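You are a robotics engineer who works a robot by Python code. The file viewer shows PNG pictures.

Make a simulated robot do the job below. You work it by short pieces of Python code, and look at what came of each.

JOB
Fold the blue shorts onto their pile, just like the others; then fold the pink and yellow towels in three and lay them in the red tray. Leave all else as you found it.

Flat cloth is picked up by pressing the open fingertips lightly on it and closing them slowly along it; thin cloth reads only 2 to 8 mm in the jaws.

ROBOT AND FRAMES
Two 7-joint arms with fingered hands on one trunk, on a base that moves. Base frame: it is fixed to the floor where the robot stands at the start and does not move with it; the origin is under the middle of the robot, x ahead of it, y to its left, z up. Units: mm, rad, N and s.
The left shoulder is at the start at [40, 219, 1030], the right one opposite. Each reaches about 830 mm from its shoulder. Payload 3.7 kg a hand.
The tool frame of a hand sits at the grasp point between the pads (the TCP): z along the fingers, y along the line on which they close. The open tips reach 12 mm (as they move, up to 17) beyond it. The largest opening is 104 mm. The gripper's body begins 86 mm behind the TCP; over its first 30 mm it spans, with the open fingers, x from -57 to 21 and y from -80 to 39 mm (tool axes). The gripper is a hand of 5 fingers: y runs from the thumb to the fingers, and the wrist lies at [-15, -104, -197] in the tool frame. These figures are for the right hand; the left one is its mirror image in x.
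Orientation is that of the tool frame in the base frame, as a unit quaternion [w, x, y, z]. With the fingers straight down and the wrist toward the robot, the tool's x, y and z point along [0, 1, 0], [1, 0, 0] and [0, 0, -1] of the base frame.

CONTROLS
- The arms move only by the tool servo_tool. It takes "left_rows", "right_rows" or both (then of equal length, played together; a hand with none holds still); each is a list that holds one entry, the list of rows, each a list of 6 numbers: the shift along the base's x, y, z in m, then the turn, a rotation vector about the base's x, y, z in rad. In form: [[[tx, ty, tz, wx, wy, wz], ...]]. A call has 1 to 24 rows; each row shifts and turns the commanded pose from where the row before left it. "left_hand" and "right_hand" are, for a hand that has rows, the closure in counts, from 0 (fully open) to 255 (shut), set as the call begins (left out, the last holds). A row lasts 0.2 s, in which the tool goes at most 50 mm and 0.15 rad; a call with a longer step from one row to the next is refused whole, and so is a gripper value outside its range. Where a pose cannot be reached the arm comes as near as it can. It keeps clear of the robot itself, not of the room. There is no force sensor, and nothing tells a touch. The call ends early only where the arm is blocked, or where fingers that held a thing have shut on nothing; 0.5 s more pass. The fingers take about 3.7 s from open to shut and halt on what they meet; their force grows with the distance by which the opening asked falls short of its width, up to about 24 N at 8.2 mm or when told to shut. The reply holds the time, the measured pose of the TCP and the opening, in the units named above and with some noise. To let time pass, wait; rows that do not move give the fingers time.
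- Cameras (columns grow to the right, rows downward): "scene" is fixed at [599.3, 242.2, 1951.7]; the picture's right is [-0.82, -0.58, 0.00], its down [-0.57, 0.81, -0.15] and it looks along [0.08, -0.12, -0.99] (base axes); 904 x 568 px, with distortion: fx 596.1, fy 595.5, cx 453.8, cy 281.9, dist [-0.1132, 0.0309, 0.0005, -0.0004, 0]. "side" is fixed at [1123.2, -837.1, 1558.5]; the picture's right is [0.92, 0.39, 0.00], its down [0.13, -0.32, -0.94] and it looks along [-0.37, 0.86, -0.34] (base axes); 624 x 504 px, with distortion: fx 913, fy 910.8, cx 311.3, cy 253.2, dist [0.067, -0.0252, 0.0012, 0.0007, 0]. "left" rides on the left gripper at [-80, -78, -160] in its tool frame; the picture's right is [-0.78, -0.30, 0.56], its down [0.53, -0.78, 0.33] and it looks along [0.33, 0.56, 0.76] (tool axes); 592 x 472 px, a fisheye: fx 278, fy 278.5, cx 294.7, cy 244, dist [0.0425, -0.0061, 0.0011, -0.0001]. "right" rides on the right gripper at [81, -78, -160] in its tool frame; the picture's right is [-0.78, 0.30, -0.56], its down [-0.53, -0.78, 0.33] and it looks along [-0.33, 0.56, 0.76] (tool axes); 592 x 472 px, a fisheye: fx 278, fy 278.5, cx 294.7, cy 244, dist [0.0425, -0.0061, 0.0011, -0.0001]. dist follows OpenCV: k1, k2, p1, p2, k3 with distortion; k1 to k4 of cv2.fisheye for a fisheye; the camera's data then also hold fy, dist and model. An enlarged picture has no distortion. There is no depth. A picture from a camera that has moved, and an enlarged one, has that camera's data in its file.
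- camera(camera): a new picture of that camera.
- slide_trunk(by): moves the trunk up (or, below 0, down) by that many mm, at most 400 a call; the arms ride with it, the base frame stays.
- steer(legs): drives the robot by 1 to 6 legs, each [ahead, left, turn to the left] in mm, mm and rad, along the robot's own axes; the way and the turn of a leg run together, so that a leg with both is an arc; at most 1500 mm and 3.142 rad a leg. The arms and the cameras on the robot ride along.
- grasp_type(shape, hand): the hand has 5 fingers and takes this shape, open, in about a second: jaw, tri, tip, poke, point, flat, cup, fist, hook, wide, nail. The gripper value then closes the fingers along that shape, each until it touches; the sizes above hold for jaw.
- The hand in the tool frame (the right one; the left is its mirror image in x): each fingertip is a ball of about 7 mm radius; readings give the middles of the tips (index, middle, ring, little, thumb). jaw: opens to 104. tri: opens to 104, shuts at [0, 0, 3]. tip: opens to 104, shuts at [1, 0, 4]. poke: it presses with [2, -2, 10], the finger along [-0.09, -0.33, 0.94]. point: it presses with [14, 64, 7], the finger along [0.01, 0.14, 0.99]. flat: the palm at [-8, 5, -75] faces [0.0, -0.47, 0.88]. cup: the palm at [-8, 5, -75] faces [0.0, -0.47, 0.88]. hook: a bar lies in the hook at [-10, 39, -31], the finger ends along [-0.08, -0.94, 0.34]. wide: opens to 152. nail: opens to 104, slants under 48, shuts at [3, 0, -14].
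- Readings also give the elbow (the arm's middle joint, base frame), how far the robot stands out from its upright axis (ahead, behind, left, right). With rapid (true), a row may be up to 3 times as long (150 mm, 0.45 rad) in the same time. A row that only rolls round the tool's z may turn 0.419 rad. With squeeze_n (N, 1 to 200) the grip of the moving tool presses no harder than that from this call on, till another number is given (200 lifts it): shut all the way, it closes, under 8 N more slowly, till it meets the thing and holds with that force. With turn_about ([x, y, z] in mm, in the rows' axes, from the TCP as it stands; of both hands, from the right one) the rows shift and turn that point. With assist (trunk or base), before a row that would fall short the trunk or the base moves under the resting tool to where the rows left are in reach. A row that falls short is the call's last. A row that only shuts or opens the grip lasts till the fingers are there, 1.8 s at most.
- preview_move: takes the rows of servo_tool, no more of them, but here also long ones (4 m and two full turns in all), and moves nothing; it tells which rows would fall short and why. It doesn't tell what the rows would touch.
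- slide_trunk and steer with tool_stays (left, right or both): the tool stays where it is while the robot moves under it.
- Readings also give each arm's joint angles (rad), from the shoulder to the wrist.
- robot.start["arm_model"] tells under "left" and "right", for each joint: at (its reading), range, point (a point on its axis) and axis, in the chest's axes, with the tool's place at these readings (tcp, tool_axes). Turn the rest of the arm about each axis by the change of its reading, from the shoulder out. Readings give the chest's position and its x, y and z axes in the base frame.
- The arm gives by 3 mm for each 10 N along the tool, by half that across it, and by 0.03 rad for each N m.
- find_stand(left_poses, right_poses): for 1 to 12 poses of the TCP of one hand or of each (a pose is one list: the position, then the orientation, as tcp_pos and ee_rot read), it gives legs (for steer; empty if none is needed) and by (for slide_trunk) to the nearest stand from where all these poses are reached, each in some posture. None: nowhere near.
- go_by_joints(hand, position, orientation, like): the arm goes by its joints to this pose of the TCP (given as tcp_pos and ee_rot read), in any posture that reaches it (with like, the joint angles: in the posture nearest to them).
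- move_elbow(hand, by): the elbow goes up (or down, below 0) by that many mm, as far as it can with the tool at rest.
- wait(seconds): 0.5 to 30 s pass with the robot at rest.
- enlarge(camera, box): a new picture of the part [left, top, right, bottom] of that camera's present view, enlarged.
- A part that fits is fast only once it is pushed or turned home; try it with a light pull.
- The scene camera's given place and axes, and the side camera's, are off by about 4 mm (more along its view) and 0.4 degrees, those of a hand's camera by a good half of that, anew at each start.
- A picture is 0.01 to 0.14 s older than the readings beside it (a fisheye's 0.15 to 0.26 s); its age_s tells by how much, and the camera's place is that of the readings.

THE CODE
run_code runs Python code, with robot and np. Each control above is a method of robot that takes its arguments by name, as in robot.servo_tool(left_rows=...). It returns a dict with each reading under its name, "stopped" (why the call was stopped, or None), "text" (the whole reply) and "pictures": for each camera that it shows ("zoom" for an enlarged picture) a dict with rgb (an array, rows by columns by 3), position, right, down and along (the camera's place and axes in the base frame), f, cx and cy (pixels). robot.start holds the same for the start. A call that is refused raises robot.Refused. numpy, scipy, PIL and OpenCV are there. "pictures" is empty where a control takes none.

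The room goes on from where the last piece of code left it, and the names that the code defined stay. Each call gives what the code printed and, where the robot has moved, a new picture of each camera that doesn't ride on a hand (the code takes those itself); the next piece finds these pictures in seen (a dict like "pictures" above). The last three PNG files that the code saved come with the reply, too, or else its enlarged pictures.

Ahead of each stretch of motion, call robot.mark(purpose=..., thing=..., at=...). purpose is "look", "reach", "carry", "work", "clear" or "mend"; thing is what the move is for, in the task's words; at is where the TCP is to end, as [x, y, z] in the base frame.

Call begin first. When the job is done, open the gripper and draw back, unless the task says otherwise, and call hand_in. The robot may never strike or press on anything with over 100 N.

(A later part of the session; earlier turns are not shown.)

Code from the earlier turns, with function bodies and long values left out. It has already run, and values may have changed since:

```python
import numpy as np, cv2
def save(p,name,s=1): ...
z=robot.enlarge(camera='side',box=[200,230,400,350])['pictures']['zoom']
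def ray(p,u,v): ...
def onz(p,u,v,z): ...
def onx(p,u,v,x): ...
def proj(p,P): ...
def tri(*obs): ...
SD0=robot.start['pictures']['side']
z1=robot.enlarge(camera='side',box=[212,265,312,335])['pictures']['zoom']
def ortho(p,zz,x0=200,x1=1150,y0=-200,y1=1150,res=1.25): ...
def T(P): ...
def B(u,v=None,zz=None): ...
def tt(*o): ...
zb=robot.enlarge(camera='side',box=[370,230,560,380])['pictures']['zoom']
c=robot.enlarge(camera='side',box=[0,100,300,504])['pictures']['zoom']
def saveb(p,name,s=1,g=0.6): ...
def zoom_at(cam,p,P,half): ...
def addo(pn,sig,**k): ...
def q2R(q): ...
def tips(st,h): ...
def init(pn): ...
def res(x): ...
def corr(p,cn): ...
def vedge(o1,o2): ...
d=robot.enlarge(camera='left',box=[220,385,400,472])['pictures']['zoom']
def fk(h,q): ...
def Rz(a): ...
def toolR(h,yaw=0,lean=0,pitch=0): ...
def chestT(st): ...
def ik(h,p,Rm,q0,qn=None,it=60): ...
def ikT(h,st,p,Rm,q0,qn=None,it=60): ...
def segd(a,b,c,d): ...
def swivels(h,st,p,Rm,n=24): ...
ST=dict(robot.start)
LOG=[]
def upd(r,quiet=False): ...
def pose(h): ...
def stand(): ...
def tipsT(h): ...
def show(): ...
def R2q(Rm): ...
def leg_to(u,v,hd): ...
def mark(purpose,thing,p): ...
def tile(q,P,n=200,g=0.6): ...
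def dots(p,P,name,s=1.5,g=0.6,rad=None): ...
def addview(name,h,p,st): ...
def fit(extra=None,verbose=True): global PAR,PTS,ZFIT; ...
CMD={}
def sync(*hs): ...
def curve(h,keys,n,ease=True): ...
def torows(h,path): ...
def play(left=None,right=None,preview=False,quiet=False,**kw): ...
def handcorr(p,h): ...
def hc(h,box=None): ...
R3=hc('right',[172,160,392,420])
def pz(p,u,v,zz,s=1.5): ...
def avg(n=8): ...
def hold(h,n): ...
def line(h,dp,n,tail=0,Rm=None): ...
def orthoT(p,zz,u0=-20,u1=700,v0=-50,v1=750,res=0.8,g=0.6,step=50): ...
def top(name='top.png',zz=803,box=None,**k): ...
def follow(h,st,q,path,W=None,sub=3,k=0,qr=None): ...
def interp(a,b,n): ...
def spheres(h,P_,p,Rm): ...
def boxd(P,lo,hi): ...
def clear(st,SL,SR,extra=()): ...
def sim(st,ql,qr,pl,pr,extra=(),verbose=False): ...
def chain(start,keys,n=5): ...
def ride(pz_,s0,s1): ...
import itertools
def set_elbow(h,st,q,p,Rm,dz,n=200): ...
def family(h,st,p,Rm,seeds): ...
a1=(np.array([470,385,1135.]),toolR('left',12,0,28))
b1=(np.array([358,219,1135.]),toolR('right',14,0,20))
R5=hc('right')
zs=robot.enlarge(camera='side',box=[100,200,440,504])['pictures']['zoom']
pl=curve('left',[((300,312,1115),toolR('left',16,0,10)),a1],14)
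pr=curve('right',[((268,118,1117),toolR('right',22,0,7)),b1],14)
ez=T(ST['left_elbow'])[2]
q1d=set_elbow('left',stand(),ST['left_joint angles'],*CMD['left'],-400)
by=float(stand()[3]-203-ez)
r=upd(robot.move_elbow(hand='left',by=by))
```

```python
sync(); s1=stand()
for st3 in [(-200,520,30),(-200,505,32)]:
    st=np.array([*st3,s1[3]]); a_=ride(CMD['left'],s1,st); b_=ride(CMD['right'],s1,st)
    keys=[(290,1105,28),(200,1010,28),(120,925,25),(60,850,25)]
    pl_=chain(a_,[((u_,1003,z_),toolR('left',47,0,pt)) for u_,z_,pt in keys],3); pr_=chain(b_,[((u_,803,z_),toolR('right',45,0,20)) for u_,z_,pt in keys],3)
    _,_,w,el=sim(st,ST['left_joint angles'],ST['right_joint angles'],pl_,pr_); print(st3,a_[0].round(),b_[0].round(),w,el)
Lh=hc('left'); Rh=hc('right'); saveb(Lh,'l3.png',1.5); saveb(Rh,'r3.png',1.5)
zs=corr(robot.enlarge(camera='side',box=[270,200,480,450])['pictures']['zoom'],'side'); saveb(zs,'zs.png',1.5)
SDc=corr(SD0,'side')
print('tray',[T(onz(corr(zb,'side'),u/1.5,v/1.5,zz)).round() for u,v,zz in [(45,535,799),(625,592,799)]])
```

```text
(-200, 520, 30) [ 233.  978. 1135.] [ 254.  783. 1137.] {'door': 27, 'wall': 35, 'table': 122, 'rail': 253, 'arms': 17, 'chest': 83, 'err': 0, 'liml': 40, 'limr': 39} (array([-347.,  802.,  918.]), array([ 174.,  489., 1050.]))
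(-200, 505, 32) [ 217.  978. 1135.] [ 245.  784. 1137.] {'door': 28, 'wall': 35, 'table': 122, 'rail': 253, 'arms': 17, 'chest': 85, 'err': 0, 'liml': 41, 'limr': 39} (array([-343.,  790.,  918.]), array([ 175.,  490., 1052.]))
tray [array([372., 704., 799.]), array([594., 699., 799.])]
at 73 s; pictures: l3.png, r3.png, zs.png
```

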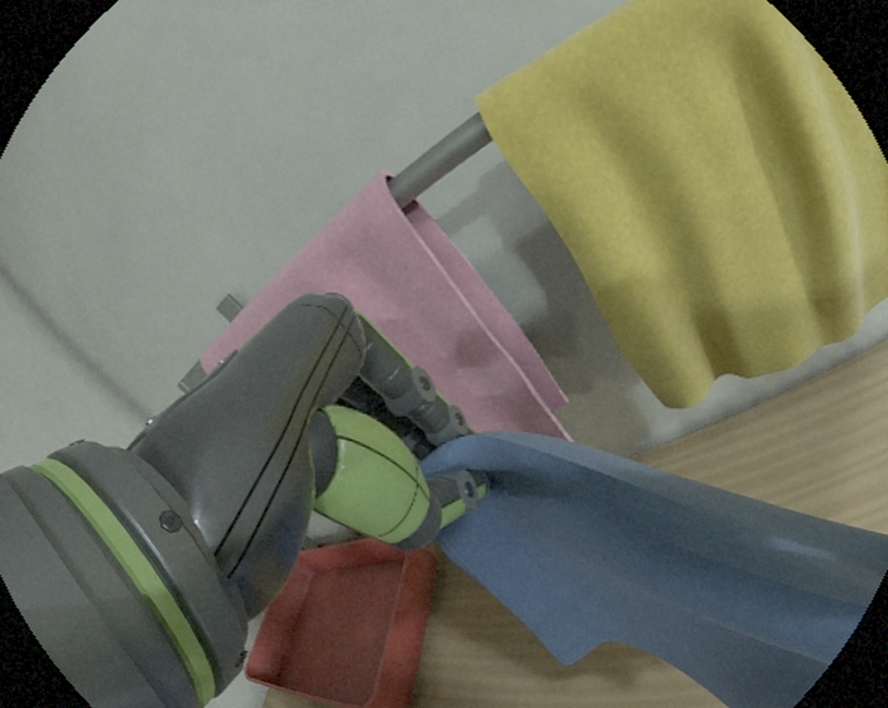

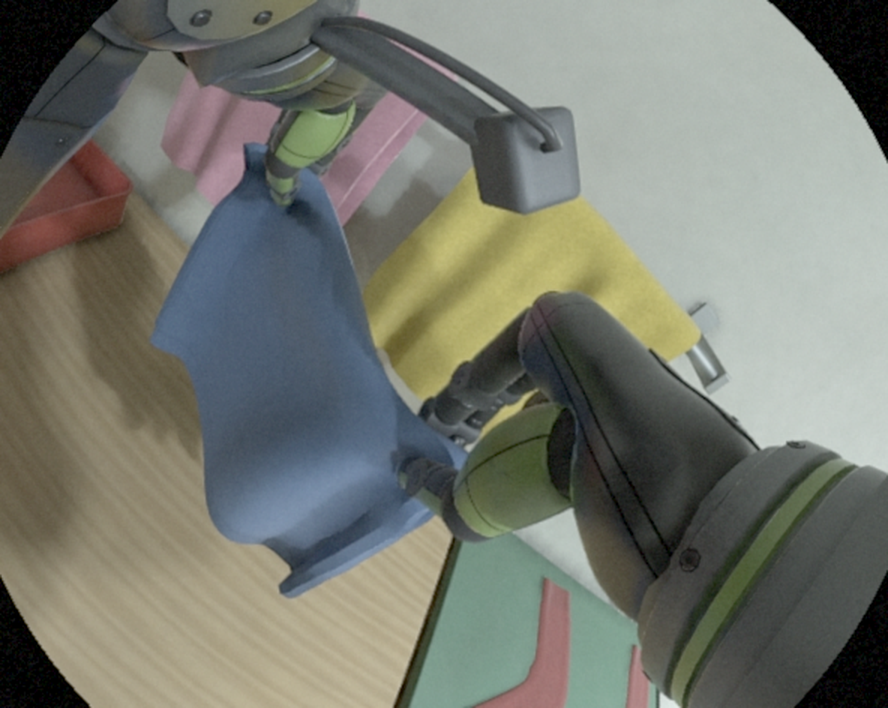

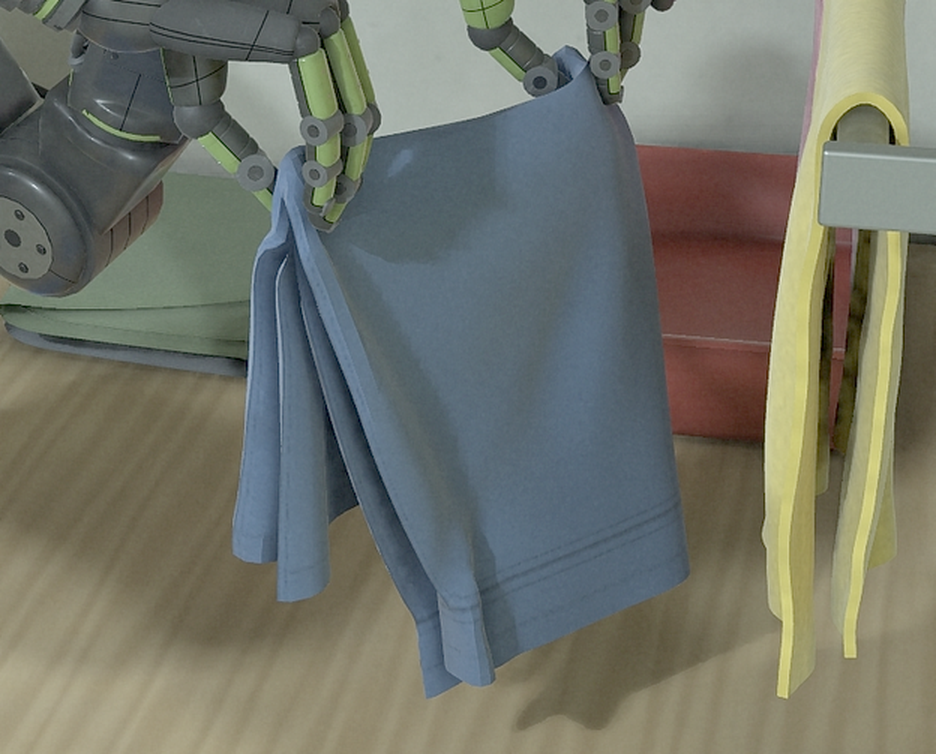

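```python
r=upd(robot.steer(legs=[leg_to(-205,512,32)])); sync()
Lh=hc('left'); Rh=hc('right'); saveb(Lh,'l3.png',1.5); saveb(Rh,'r3.png',1.5)
zs=corr(robot.enlarge(camera='side',box=[150,60,450,360])['pictures']['zoom'],'side'); saveb(zs,'zs.png',1.5)
```

```text
t 75.0 stand [-207.8  516.6   32.  1218.4]
  left tcp [ 212.8  990.  1135.6] w 0.0 elbow [ -77.  854. 1021.] q [ 0.84  0.01 -0.31  1.85 -0.39 -1.7   0.45]
  right tcp [ 240.6  796.  1136.7] w 0.0 elbow [ 259.  380. 1233.] q [ 1.61  0.53 -1.38  1.97  0.8  -1.24  1.1 ]
at 78 s; pictures: scene, side, l3.png, r3.png, zs.png
```

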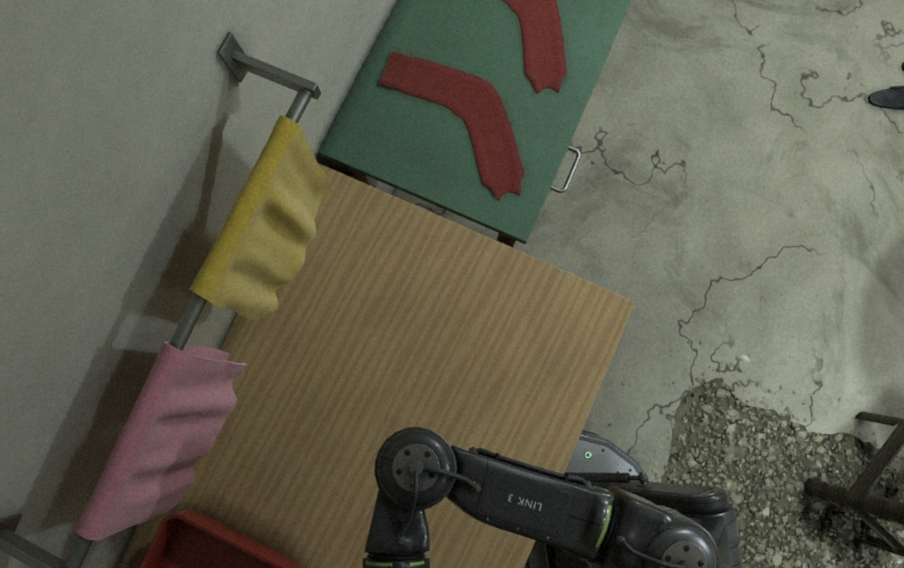

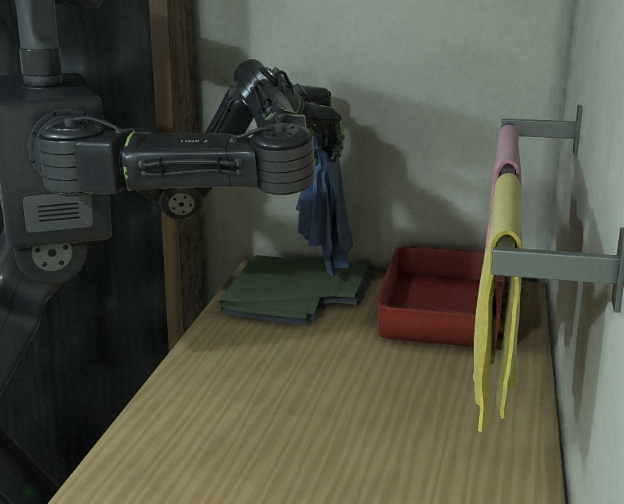

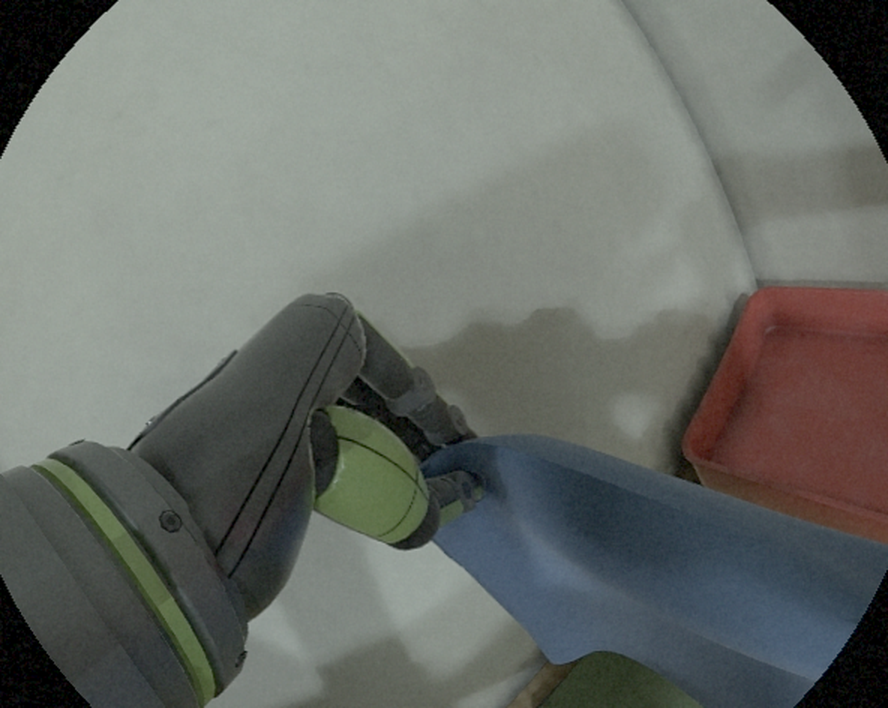

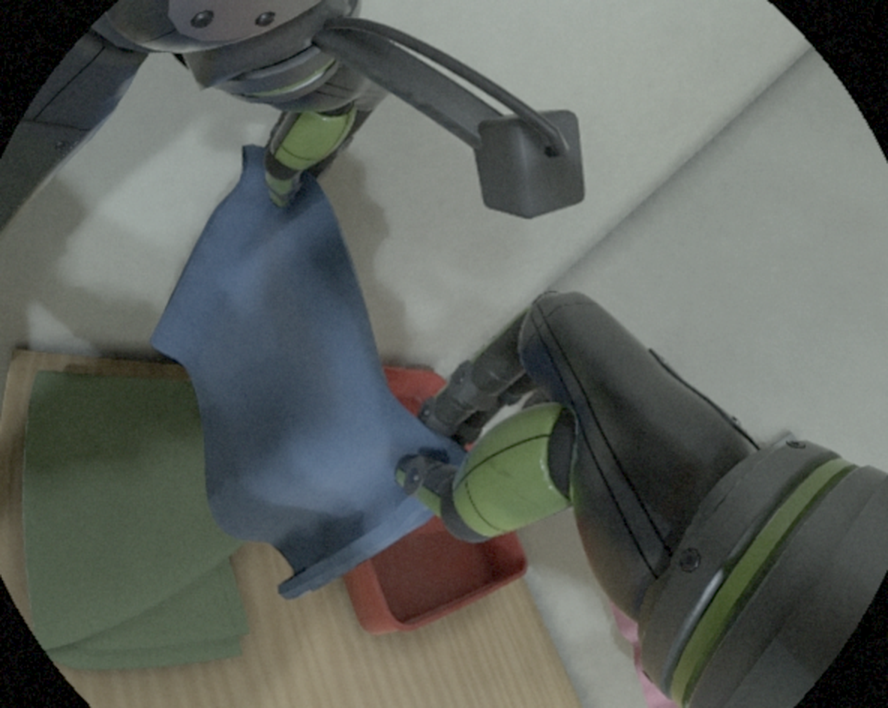

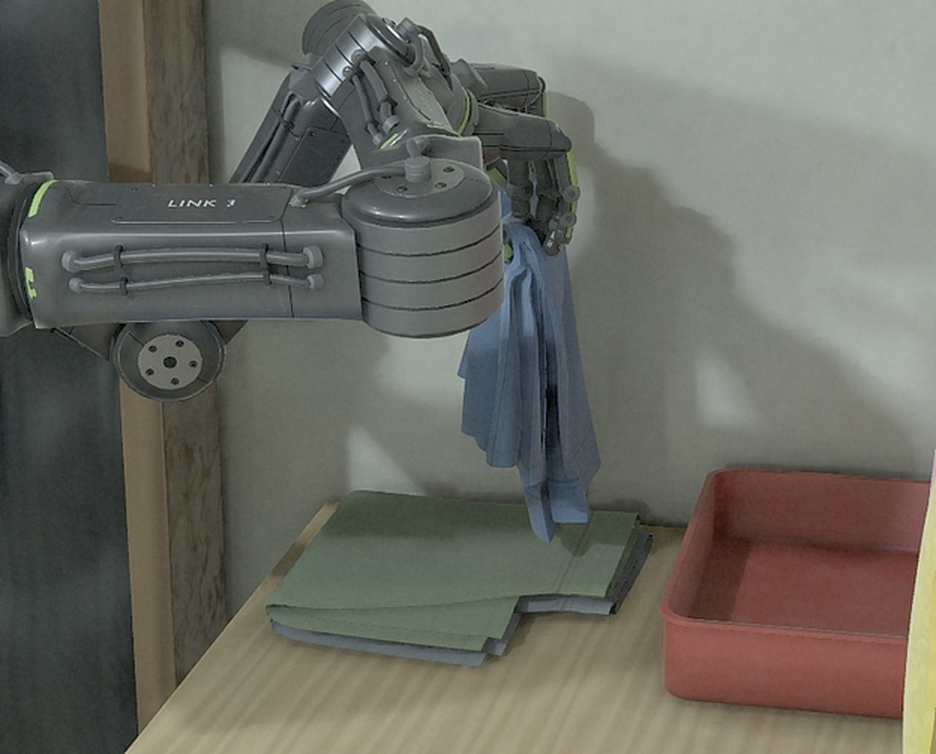

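```python
for nm,uv in dict(gfoldL=(37,372),gfoldR=(47,649),ghem=(242,655)).items(): print(nm,pz(Rh,*uv,822),pz(Rh,*uv,828))
print('table corner',pz(Rh,15,350,800),'edge',pz(Rh,150,362,800))
print('gfoldL',tt((Rh,37/1.5,372/1.5),(corr(z,'side'),170,143)),'gfoldR',tt((Rh,47/1.5,649/1.5),(corr(z1,'side'),76/1.5,380/1.5)))
zbc=corr(zb,'side')
print('tray near-right rim',tt((Rh,368/1.5,630/1.5),(zbc,42/1.5,382/1.5)),'near-left rim',tt((Lh,686/1.5,452/1.5),(zbc,135/1.5,93/1.5)))
for uv in [(755,290),(686,452)]: print('tray',pz(Lh,*uv,876))
for uv in [(368,630),(526,568)]: print('tray',pz(Rh,*uv,876))
st=stand()
for yl0,yr,pr_p in [(30,30,20),(30,35,10),(35,35,25),(25,25,10)]:
    keys=[(300,1110,yl0,28),(205,1012,yl0+3,28),(122,925,42,25),(66,850,46,25)]
    pl_=chain(CMD['left'],[((u_,1004,z_),toolR('left',y_,0,pt)) for u_,z_,y_,pt in keys],3); pr_=chain(CMD['right'],[((u_,803,z_),toolR('right',yr,0,pr_p)) for u_,z_,y_,pt in keys],3)
    _,_,w,el=sim(st,ST['left_joint angles'],ST['right_joint angles'],pl_,pr_); print(yl0,yr,pr_p,w,el)
```

```text
gfoldL [  30.5 1035.5  822. ] [  31.5 1031.4  828. ]
gfoldR [ 40.1 759.2 822. ] [ 40.9 759.  828. ]
ghem [218.3 728.8 822. ] [216.6 728.9 828. ]
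table corner [  -5.7 1077.3  800. ] edge [ 168.3 1081.4  800. ]
gfoldL (array([  32., 1036.,  822.]), [1.1, 1.1]) gfoldR (array([ 38., 758., 824.]), [2.5, 2.5])
tray near-right rim (array([358., 720., 851.]), [9.7, 9.7]) near-left rim (array([ 366., 1029.,  868.]), [0.8, 0.8])
tray [ 604.7 1029.4  876. ]
tray [ 363.5 1026.1  876. ]
tray [332.2 719.  876. ]
tray [610.4 711.7 876. ]
30 30 20 {'door': 17, 'wall': 28, 'table': 121, 'rail': 247, 'arms': -2, 'chest': 88, 'err': 0, 'liml': 43, 'limr': 18} (array([-327.,  771.,  907.]), array([ 155.,  529., 1063.]))
30 35 10 {'door': 17, 'wall': 28, 'table': 121, 'rail': 240, 'arms': 9, 'chest': 88, 'err': 0, 'liml': 43, 'limr': 34} (array([-327.,  771.,  907.]), array([ 176.,  518., 1082.]))
35 35 25 {'door': 25, 'wall': 30, 'table': 120, 'rail': 248, 'arms': 17, 'chest': 87, 'err': 0, 'liml': 42, 'limr': 21} (array([-332.,  781.,  910.]), array([ 156.,  513., 1048.]))
25 25 10 {'door': 10, 'wall': 26, 'table': 121, 'rail': 244, 'arms': -11, 'chest': 85, 'err': 0, 'liml': 44, 'limr': 22} (array([-322.,  762.,  906.]), array([ 161.,  538., 1083.]))
at 78 s; pictures: none, as the robot has not moved
```

```python
keys=[(292,1118,36,28),(280,1085,36,28),(200,1008,38,28),(125,932,44,26)]
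pl=curve('left',[((u_,1002,z_),toolR('left',y_,0,pt)) for u_,z_,y_,pt in keys],22)
pr=curve('right',[((u_,802,z_+2),toolR('right',36,0,22)) for u_,z_,y_,pt in keys],22)
print(sim(stand(),ST['left_joint angles'],ST['right_joint angles'],pl,pr)[2:])
r=play(pl,pr,preview=True)
if 'every row' in r['text']:
    r=play(pl,pr)
    Lh=hc('left'); Rh=hc('right'); saveb(Lh,'l3.png',1.5); saveb(Rh,'r3.png',1.5)
    zs=corr(robot.enlarge(camera='side',box=[170,150,420,350])['pictures']['zoom'],'side'); saveb(zs,'zs.png',1.5)
```

```text
({'door': 28, 'wall': 32, 'table': 168, 'rail': 251, 'arms': 19, 'chest': 85, 'err': 0, 'liml': 37, 'limr': 27}, (array([-259.,  815.,  917.]), array([ 207.,  488., 1108.])))
every row is in reach
left fingertips at the last pose, as now bent (base frame): [[320.0, 935.0, 928.0], [306.0, 946.0, 927.0], [293.0, 955.0, 932.0], [298.0, 990.0, 960.0], [306.0, 925.0, 921.0]]
right fingertips at the last pose, as now bent (base frame): [[352.0, 750.0, 931.0], [361.0, 737.0, 930.0], [375.0, 725.0, 934.0], [383.0, 713.0, 946.0], [342.0, 736.0, 927.0]]
STOPPED: stopped in row 4 (left hand): the arm was blocked; the commanded pose is now the measured one
t 81.2 stand [-208.   517.    32.  1218.9]
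  left tcp [ 245.4  991.4 1129.7] w 0.0 elbow [ -79.  880. 1039.] q [ 0.91  0.09 -0.4   1.74 -0.23 -1.63  0.55]
  right tcp [ 260.5  801.6 1134.6] w 0.0 elbow [ 259.  388. 1231.] q [ 1.6   0.51 -1.39  1.92  0.77 -1.27  1.14]
    left off cmd [120.4 -10.6 197.7] [ 0.3 -0.7  5. ]
    right off cmd [135.5  -0.4 200.6] [-1.1  1.  15.4]
at 84 s; pictures: scene, side, l3.png, r3.png, zs.png
```

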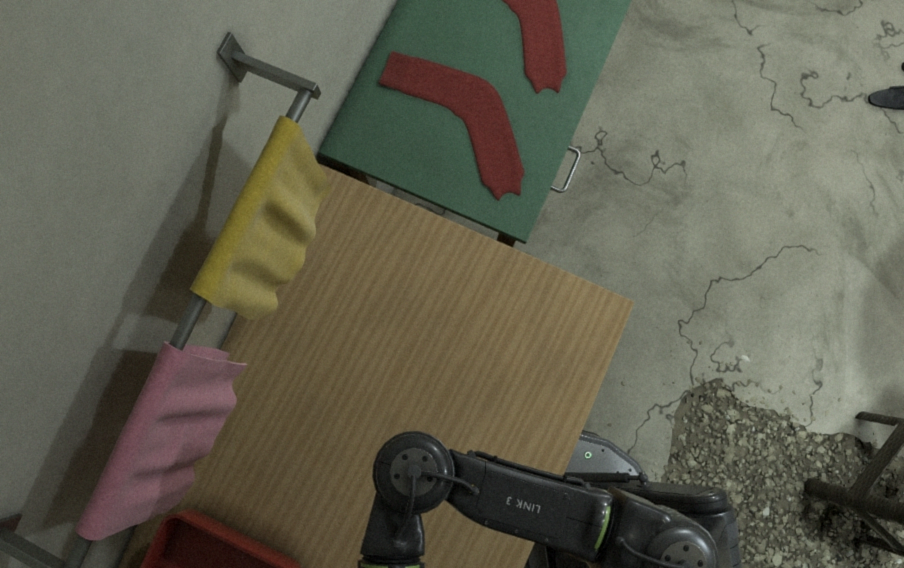

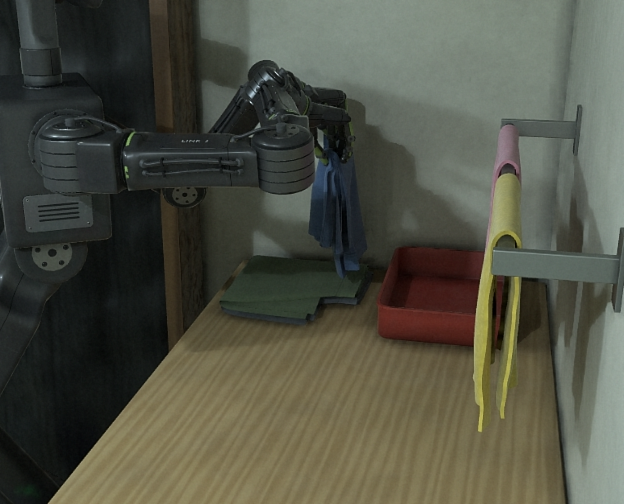

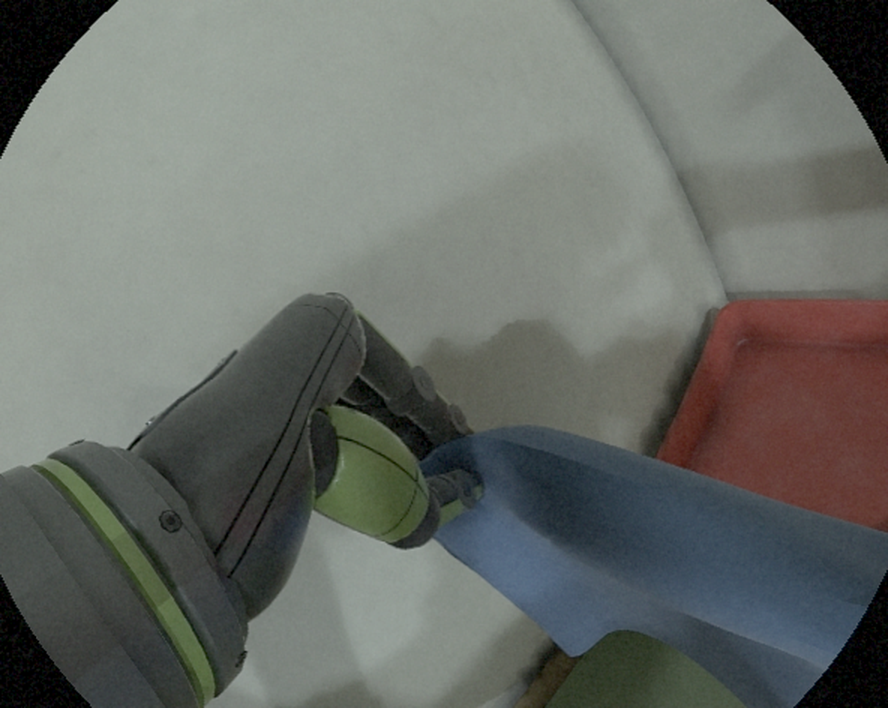

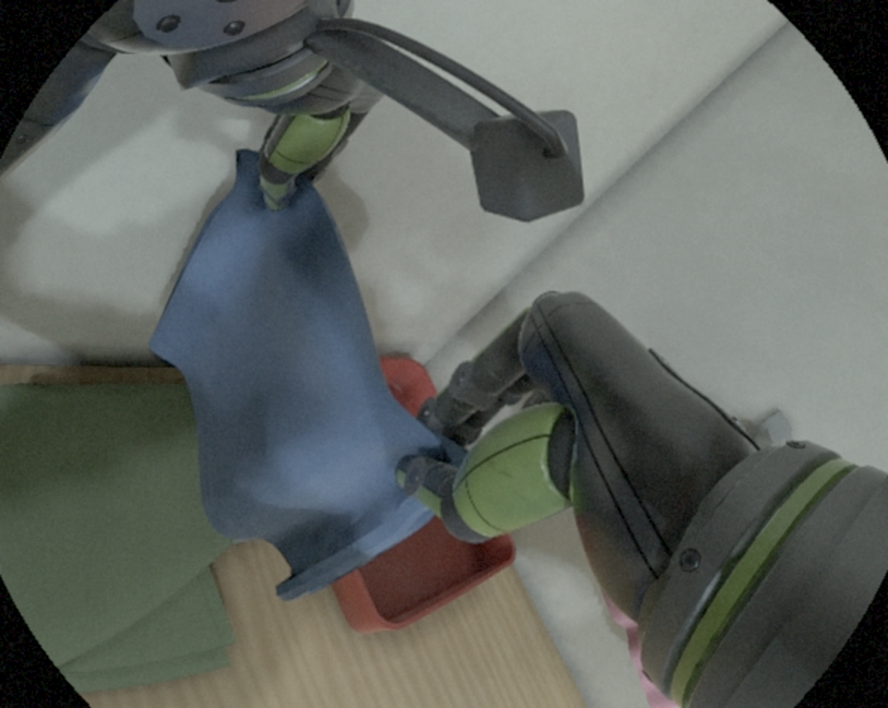

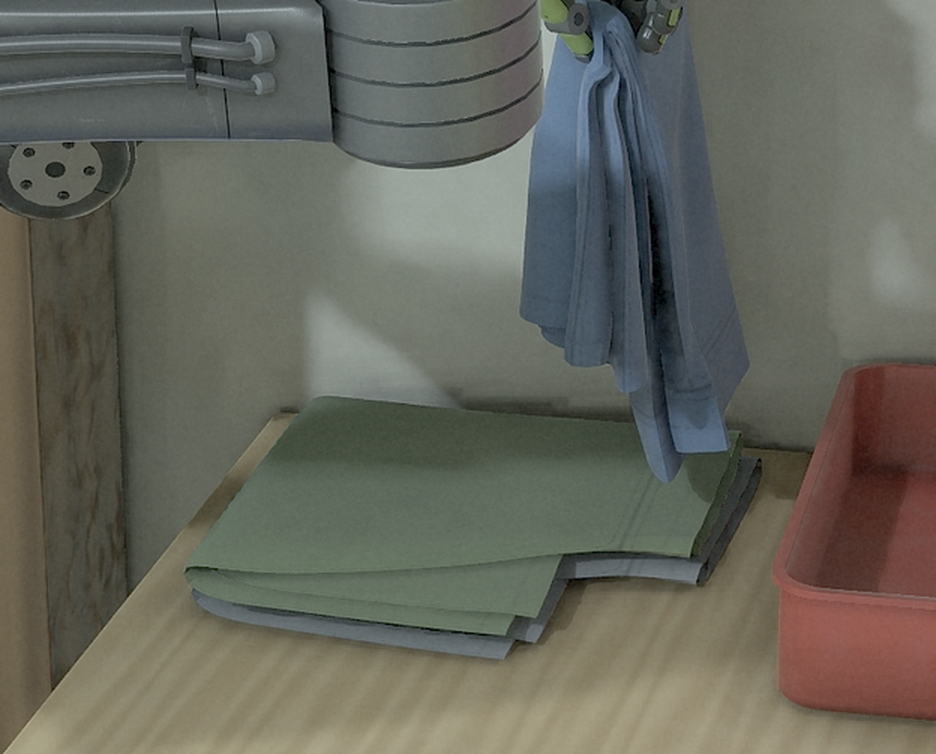

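```python
print(LOG[-1]['text'][:300]); print(ST['left_fingertips']); print(tipsT('left').round())
cc=corr(c,'side')
print('floor corner',pz(R3,35,257,0),'wall end',pz(R3,103,170,0))
print(vedge((cc,375/1.6,465/1.6),(R3,35/1.5,257/1.5)),vedge((cc,352/1.6,10/1.6),(R3,110/1.5,0)))
print('back edge',vedge((cc,398/1.6,10/1.6),(R3,170/1.5,0)))
dc=dict(d); mt,mw=PAR['mleft']
print('left0',pz(dc,795,490,0,1.8),pz(dc,685,555,0,1.8),pz(dc,825,535,0,1.8))
print(vedge((cc,352/1.6,10/1.6),(dc,60/1.8,1064/1.8)))
zs=corr(robot.enlarge(camera='side',box=[130,130,260,250])['pictures']['zoom'],'side'); dots(zs,[ST['left_elbow'],B(-115,940,1040)],'zs.png')
zs2=corr(robot.enlarge(camera='side',box=[220,40,400,190])['pictures']['zoom'],'side'); saveb(zs2,'zs2.png',1.5)
```

```text
clock: 81.2
left_tcp_pos: [436.7, 951.0, 1129.7]
left_ee_rot: [0.062, 0.251, 0.94, 0.222]
left_grip_width: 0.0
left_shape: jaw
left_fingertips: [[-5.5, -1.5, 2.2], [11.0, -2.4, 4.1], [27.6, -0.2, 0.2], [43.1, 41.3, -11.2], [0.1, -20.1, 2.1]]
left_joint angles: [0.906, 0.091, -0.401, 1.737, -0.234, -
[[-5.5, -1.5, 2.2], [11.0, -2.4, 4.1], [27.6, -0.2, 0.2], [43.1, 41.3, -11.2], [0.1, -20.1, 2.1]]
[[ 249.  988. 1127.]
 [ 237.  998. 1125.]
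 [ 224. 1009. 1129.]
 [ 234. 1044. 1158.]
 [ 234.  979. 1119.]]
floor corner [-110.8  939.5    0. ] wall end [-110.5 1081.1    0. ]
(array([-92., 876., 684.]), array([-92., 876., 174.])) (array([-135.,  993., 1176.]), array([-135.,  993.,  432.]))
back edge (array([-118., 1097., 1157.]), array([-118., 1097.,  342.]))
left0 [-121.6  933.9    0. ] [-117.3 1077.1    0. ] [-162.7  928.8    0. ]
(array([-111.,  931., 1188.]), array([-111.,  931.,  940.]))
at 84 s; pictures: zs.png, zs2.png
```

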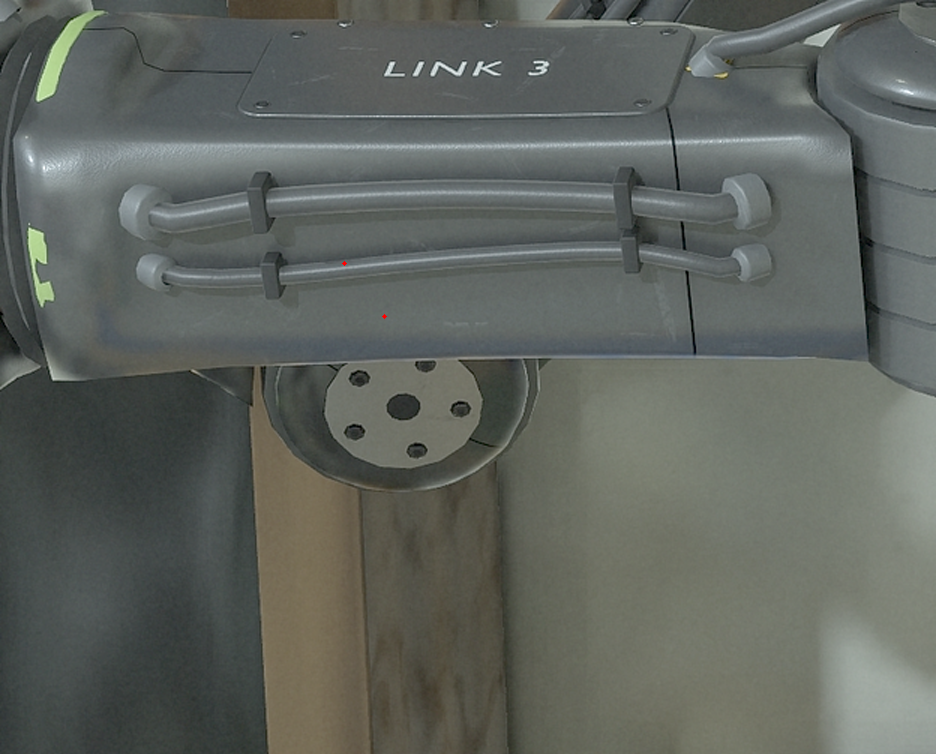

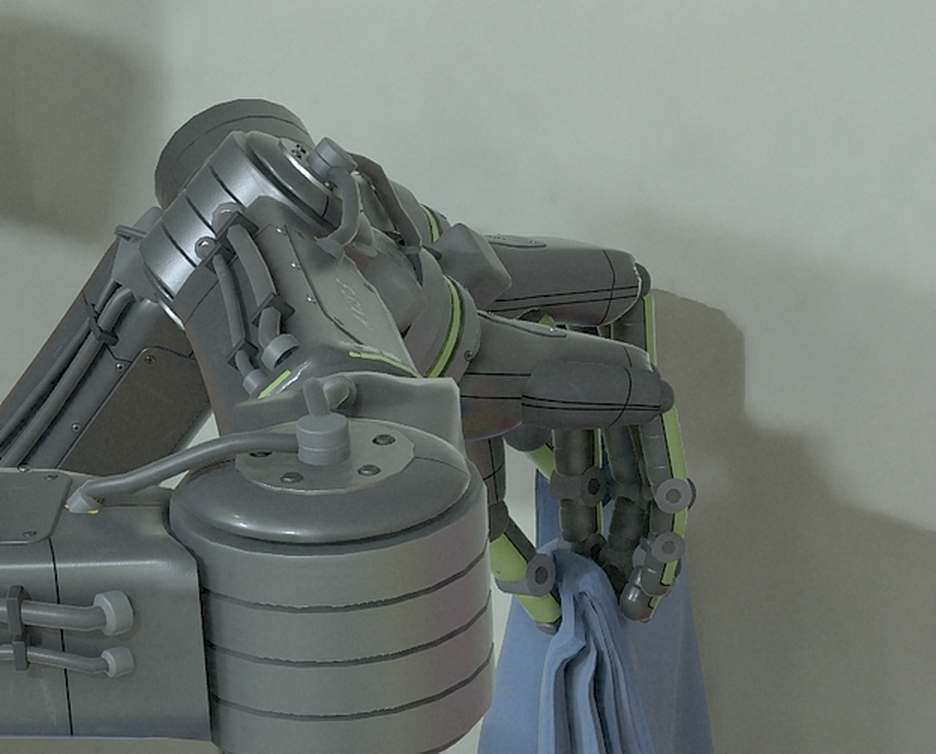

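```python
_sph=spheres
def spheres(h,P_,p,Rm):
    S=_sph(h,P_,p,Rm); S[5,3]=66; S[13-1,3]=48; S[:5,3]=56; return S
_clear=clear
def clear(st,SL,SR,extra=()):
    d=_clear(st,SL,SR,extra); A=np.vstack([SL,SR])
    d['door']=(boxd(A[:,:3],(-2000,928,0),(-108,1200,2500))-A[:,3]).min(); d['wall']-=6; return d
sync(); s1=stand(); ql=ST['left_joint angles']; qr=ST['right_joint angles']
print('now',sim(s1,ql,qr,[CMD['left']],[CMD['right']])[2])
qd=set_elbow('left',s1,ql,*CMD['left'],-400); print(qd.round(2),sim(s1,qd,qr,[CMD['left']],[CMD['right']])[2:])
def stays(s0_,s1_,ql,qr,n=8):
    for t in np.arange(1,n+1)/n:
        st=s0_+(s1_-s0_)*t; ql=follow('left',st,ql,[CMD['left']])[-1][0]; qr=follow('right',st,qr,[CMD['right']])[-1][0]
    return ql,qr
for st3 in [s1[:3],(-190,480,36),(-165,480,34),(-170,450,40),(-150,450,38)]:
    st=np.array([*st3,s1[3]]); q1,q2=stays(s1,st,ql,qr)
    for low in (0,1):
        q1_=set_elbow('left',st,q1,*CMD['left'],-400) if low else q1
        keys=[(290,1118,40,28),(280,1085,40,28),(200,1008,42,28),(125,932,48,27),(60,850,54,27)]
        pl_=chain(CMD['left'],[((u_,1002,z_),toolR('left',y_,0,pt)) for u_,z_,y_,pt in keys],3); pr_=chain(CMD['right'],[((u_,803,z_),toolR('right',42,0,22)) for u_,z_,y_,pt in keys],3)
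        _,_,w,el=sim(st,q1_,q2,pl_,pr_); print(np.round(st3),low,w,el)
```

```text
now {'door': -10, 'wall': 42, 'table': 185, 'rail': 254, 'arms': 15, 'chest': 115, 'err': 0, 'liml': 39, 'limr': 62}
[ 0.84 -0.15 -0.17  1.71 -0.44 -1.53  0.3 ] ({'door': 62, 'wall': 42, 'table': 165, 'rail': 254, 'arms': 15, 'chest': 84, 'err': 0, 'liml': 25, 'limr': 62}, (array([ -55.,  812., 1025.]), array([ 258.,  388., 1230.])))
[-208.  517.   32.] 0 {'door': -20, 'wall': 28, 'table': 116, 'rail': 252, 'arms': 13, 'chest': 83, 'err': 0, 'liml': 47, 'limr': 33} (array([-341.,  808.,  918.]), array([ 167.,  496., 1047.]))
[-208.  517.   32.] 1 {'door': 33, 'wall': 28, 'table': 116, 'rail': 252, 'arms': -7, 'chest': 49, 'err': 0, 'liml': 27, 'limr': 33} (array([-300.,  713.,  902.]), array([ 167.,  496., 1047.]))
[-190  480   36] 0 {'door': 6, 'wall': 28, 'table': 116, 'rail': 231, 'arms': 9, 'chest': 92, 'err': 0, 'liml': 50, 'limr': 31} (array([-331.,  769.,  918.]), array([ 174.,  507., 1054.]))
[-190  480   36] 1 {'door': 33, 'wall': 28, 'table': 116, 'rail': 231, 'arms': -16, 'chest': 52, 'err': 0, 'liml': 27, 'limr': 31} (array([-280.,  685.,  902.]), array([ 174.,  507., 1054.]))
[-165  480   34] 0 {'door': 3, 'wall': 28, 'table': 116, 'rail': 215, 'arms': 7, 'chest': 72, 'err': 0, 'liml': 46, 'limr': 28} (array([-328.,  759.,  920.]), array([ 180.,  517., 1056.]))
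[-165  480   34] 1 {'door': 33, 'wall': 28, 'table': 116, 'rail': 215, 'arms': -19, 'chest': 58, 'err': 0, 'liml': 33, 'limr': 28} (array([-274.,  677.,  903.]), array([ 180.,  517., 1056.]))
[-170  450   40] 0 {'door': 29, 'wall': 28, 'table': 116, 'rail': 209, 'arms': 1, 'chest': 100, 'err': 0, 'liml': 49, 'limr': 28} (array([-318.,  738.,  919.]), array([ 180.,  517., 1060.]))
[-170  450   40] 1 {'door': 33, 'wall': 28, 'table': 116, 'rail': 209, 'arms': -24, 'chest': 53, 'err': 0, 'liml': 27, 'limr': 28} (array([-263.,  665.,  903.]), array([ 180.,  517., 1060.]))
[-150  450   38] 0 {'door': 25, 'wall': 28, 'table': 116, 'rail': 199, 'arms': -1, 'chest': 83, 'err': 0, 'liml': 54, 'limr': 23} (array([-315.,  731.,  920.]), array([ 182.,  522., 1062.]))
[-150  450   38] 1 {'door': 33, 'wall': 28, 'table': 116, 'rail': 199, 'arms': -26, 'chest': 59, 'err': 0, 'liml': 32, 'limr': 23} (array([-257.,  659.,  902.]), array([ 182.,  522., 1062.]))
at 84 s; pictures: none, as the robot has not moved
```

```python
def pairs(st,ql,qr,pl,pr):
    ol=follow('left',st,ql,pl); or_=follow('right',st,qr,pr)
    for (a_,Pa,ea),(b_,Pb,eb),(p1,R1),(p2,R2) in list(zip(ol,or_,pl,pr))[::2]:
        SL=spheres('left',Pa,p1,R1); SR=spheres('right',Pb,p2,R2); D=np.linalg.norm(SL[:,None,:3]-SR[None,:,:3],axis=2)-SL[:,None,3]-SR[None,:,3]
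        i,j=np.unravel_index(D.argmin(),D.shape); dd=boxd(SL[:,:3],(-2000,928,0),(-108,1200,2500))-SL[:,3]
        print(p1.round(),'arms',round(D.min()),i,j,'door',round(dd.min()),dd.argmin(),Pa[3].round())
keys=[(290,1118,44,28),(280,1085,44,28),(200,1008,45,28),(125,932,48,27),(60,850,53,27)]
pl_=chain(CMD['left'],[((u_,1002,z_),toolR('left',y_,0,pt)) for u_,z_,y_,pt in keys],3)
out=[]
for yr,pt,ln in itertools.product((42,52,62),(0,12,24),(0,-12,12)):
    pr_=chain(CMD['right'],[((u_,803,z_),toolR('right',yr,ln,pt)) for u_,z_,y_,_ in keys],3)
    _,_,w,el=sim(s1,qd,qr,pl_,pr_); print(yr,pt,ln,w['arms'],w['door'],w['limr'],w['err'])
pr_=chain(CMD['right'],[((u_,803,z_),toolR('right',52,0,12)) for u_,z_,y_,_ in keys],3)
pairs(s1,qd,qr,pl_,pr_)
```

```text
42 0 0 -9 30 45 0
42 0 -12 16 30 59 0
42 0 12 -37 30 30 0
42 12 0 -3 30 40 0
42 12 -12 19 30 49 0
42 12 12 -37 30 25 0
42 24 0 -2 30 32 0
42 24 -12 23 30 43 0
42 24 12 -33 30 15 0
52 0 0 -2 30 51 0
52 0 -12 15 30 60 0
52 0 12 -21 30 36 0
52 12 0 6 30 52 0
52 12 -12 20 30 49 0
52 12 12 -12 30 37 0
52 24 0 18 30 44 0
52 24 -12 24 30 43 0
52 24 12 -7 30 29 0
62 0 0 -2 30 57 0
62 0 -12 13 30 62 0
62 0 12 -13 30 42 0
62 12 0 7 30 51 0
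62 12 -12 20 30 51 0
62 12 12 -1 30 47 0
62 24 0 20 30 43 0
62 24 -12 25 30 45 0
62 24 12 14 30 45 0
[ 260.  995. 1126.] arms 16 20 15 door 60 5 [ -54.  814. 1028.]
[ 290. 1002. 1118.] arms 19 20 15 door 57 5 [ -50.  820. 1035.]
[ 283. 1002. 1096.] arms 19 20 15 door 55 5 [ -62.  816. 1019.]
[ 253. 1002. 1059.] arms 19 20 15 door 54 5 [-93. 809. 986.]
[ 200. 1002. 1008.] arms 17 20 15 door 64 8 [-149.  796.  944.]
[ 150. 1002.  957.] arms 14 20 15 door 55 9 [-206.  778.  918.]
[ 103. 1002.  905.] arms 10 20 15 door 45 11 [-262.  753.  905.]
[  60. 1002.  850.] arms 6 20 15 door 30 12 [-307.  723.  902.]
at 84 s; pictures: none, as the robot has not moved
```

```python
mark('mend','blue shorts',pose('left')[0])
r=upd(robot.move_elbow(hand='left',by=-60)); print(r['text'][:200] if r.get('stopped') else '')
sync()
keys=[(286,1118,45,28),(278,1085,45,28),(200,1008,46,28),(125,932,49,27)]
pl=curve('left',[((u_,1002,z_),toolR('left',y_,0,pt)) for u_,z_,y_,pt in keys],20)
pr=curve('right',[((u_,802,z_+2),toolR('right',50,-10,24)) for u_,z_,y_,pt in keys],20)
pairs(stand(),ST['left_joint angles'],ST['right_joint angles'],pl,pr)
```

```text
t 85.0 stand [-208.   516.9   32.  1218.1]
  left tcp [ 245.6  991.3 1129.9] w 0.0 elbow [ -53.  806. 1023.] q [ 0.83 -0.17 -0.15  1.74 -0.46 -1.53  0.28]
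  right tcp [ 260.7  801.1 1134.8] w 0.0 elbow [ 259.  388. 1231.] q [ 1.6   0.51 -1.39  1.92  0.77 -1.27  1.13]

[ 258.  994. 1129.] arms 19 20 15 door 68 5 [ -49.  808. 1029.]
[ 281. 1001. 1124.] arms 30 20 15 door 66 5 [ -46.  812. 1035.]
[ 284. 1002. 1106.] arms 37 20 15 door 63 5 [ -54.  811. 1025.]
[ 272. 1002. 1074.] arms 37 20 15 door 61 5 [ -73.  805. 1002.]
[ 248. 1002. 1047.] arms 37 20 15 door 63 5 [-97. 800. 978.]
[ 216. 1002. 1023.] arms 36 20 15 door 69 5 [-127.  793.  955.]
[ 189. 1002.  997.] arms 35 20 15 door 69 8 [-156.  785.  937.]
[ 166. 1002.  974.] arms 34 20 15 door 63 9 [-182.  776.  925.]
[ 146. 1002.  953.] arms 33 20 15 door 60 10 [-205.  768.  916.]
[ 131. 1002.  938.] arms 32 20 15 door 54 10 [-223.  762.  911.]
at 85 s; pictures: scene, side
```

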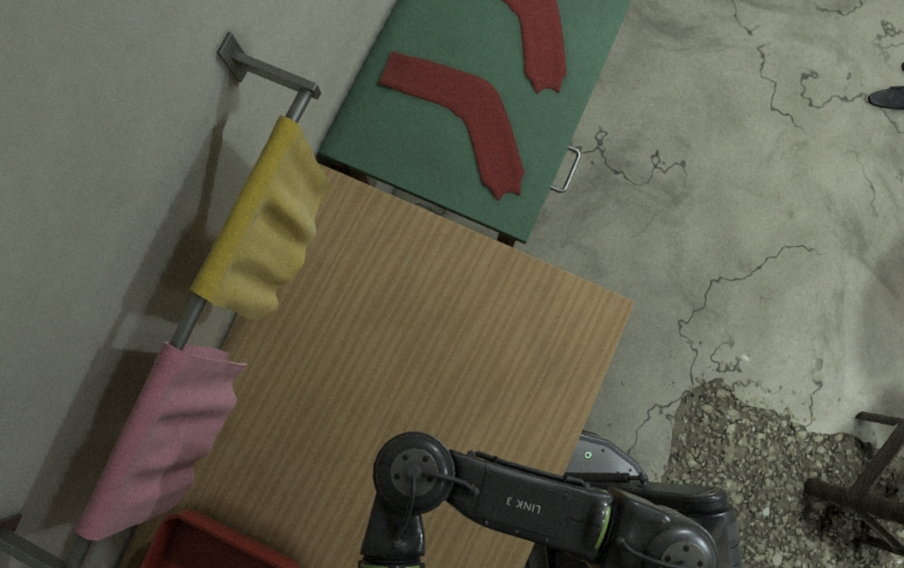

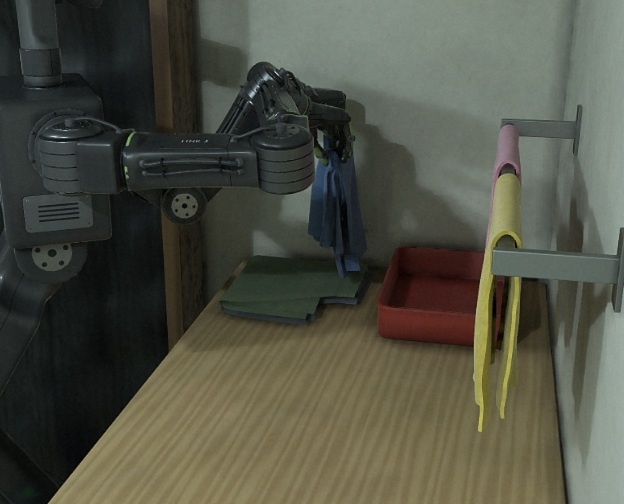

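```python
mark('carry','blue shorts',(60,1002,850))
r=play(pl[:9],pr[:9])
Rh=hc('right'); saveb(Rh,'r3.png',1.5)
zs=corr(robot.enlarge(camera='side',box=[170,150,420,350])['pictures']['zoom'],'side'); saveb(zs,'zs.png',1.5)
if not r['stopped']: pairs(stand(),ST['left_joint angles'],ST['right_joint angles'],pl[9:],pr[9:])
```

```text
STOPPED: stopped in row 8 (left hand): the arm was blocked; the commanded pose is now the measured one
t 87.7 stand [-208.   516.9   32.  1219. ]
  left tcp [ 276.7  997.6 1080.6] w 0.0 elbow [ -94.  874. 1019.] q [ 0.83  0.1  -0.41  1.63 -0.21 -1.4   0.55]
  right tcp [ 275.6  804.7 1082. ] w 0.0 elbow [ 257.  354. 1178.] q [ 1.4   0.61 -1.38  1.92  0.6  -1.01  1.2 ]
    left off cmd [29.2 -4.4 33.1] [-0.2  0.1 -1.4]
    right off cmd [27.6  2.7 32.1] [-0.1 -0.3 -0.1]
at 89 s; pictures: scene, side, r3.png, zs.png
```

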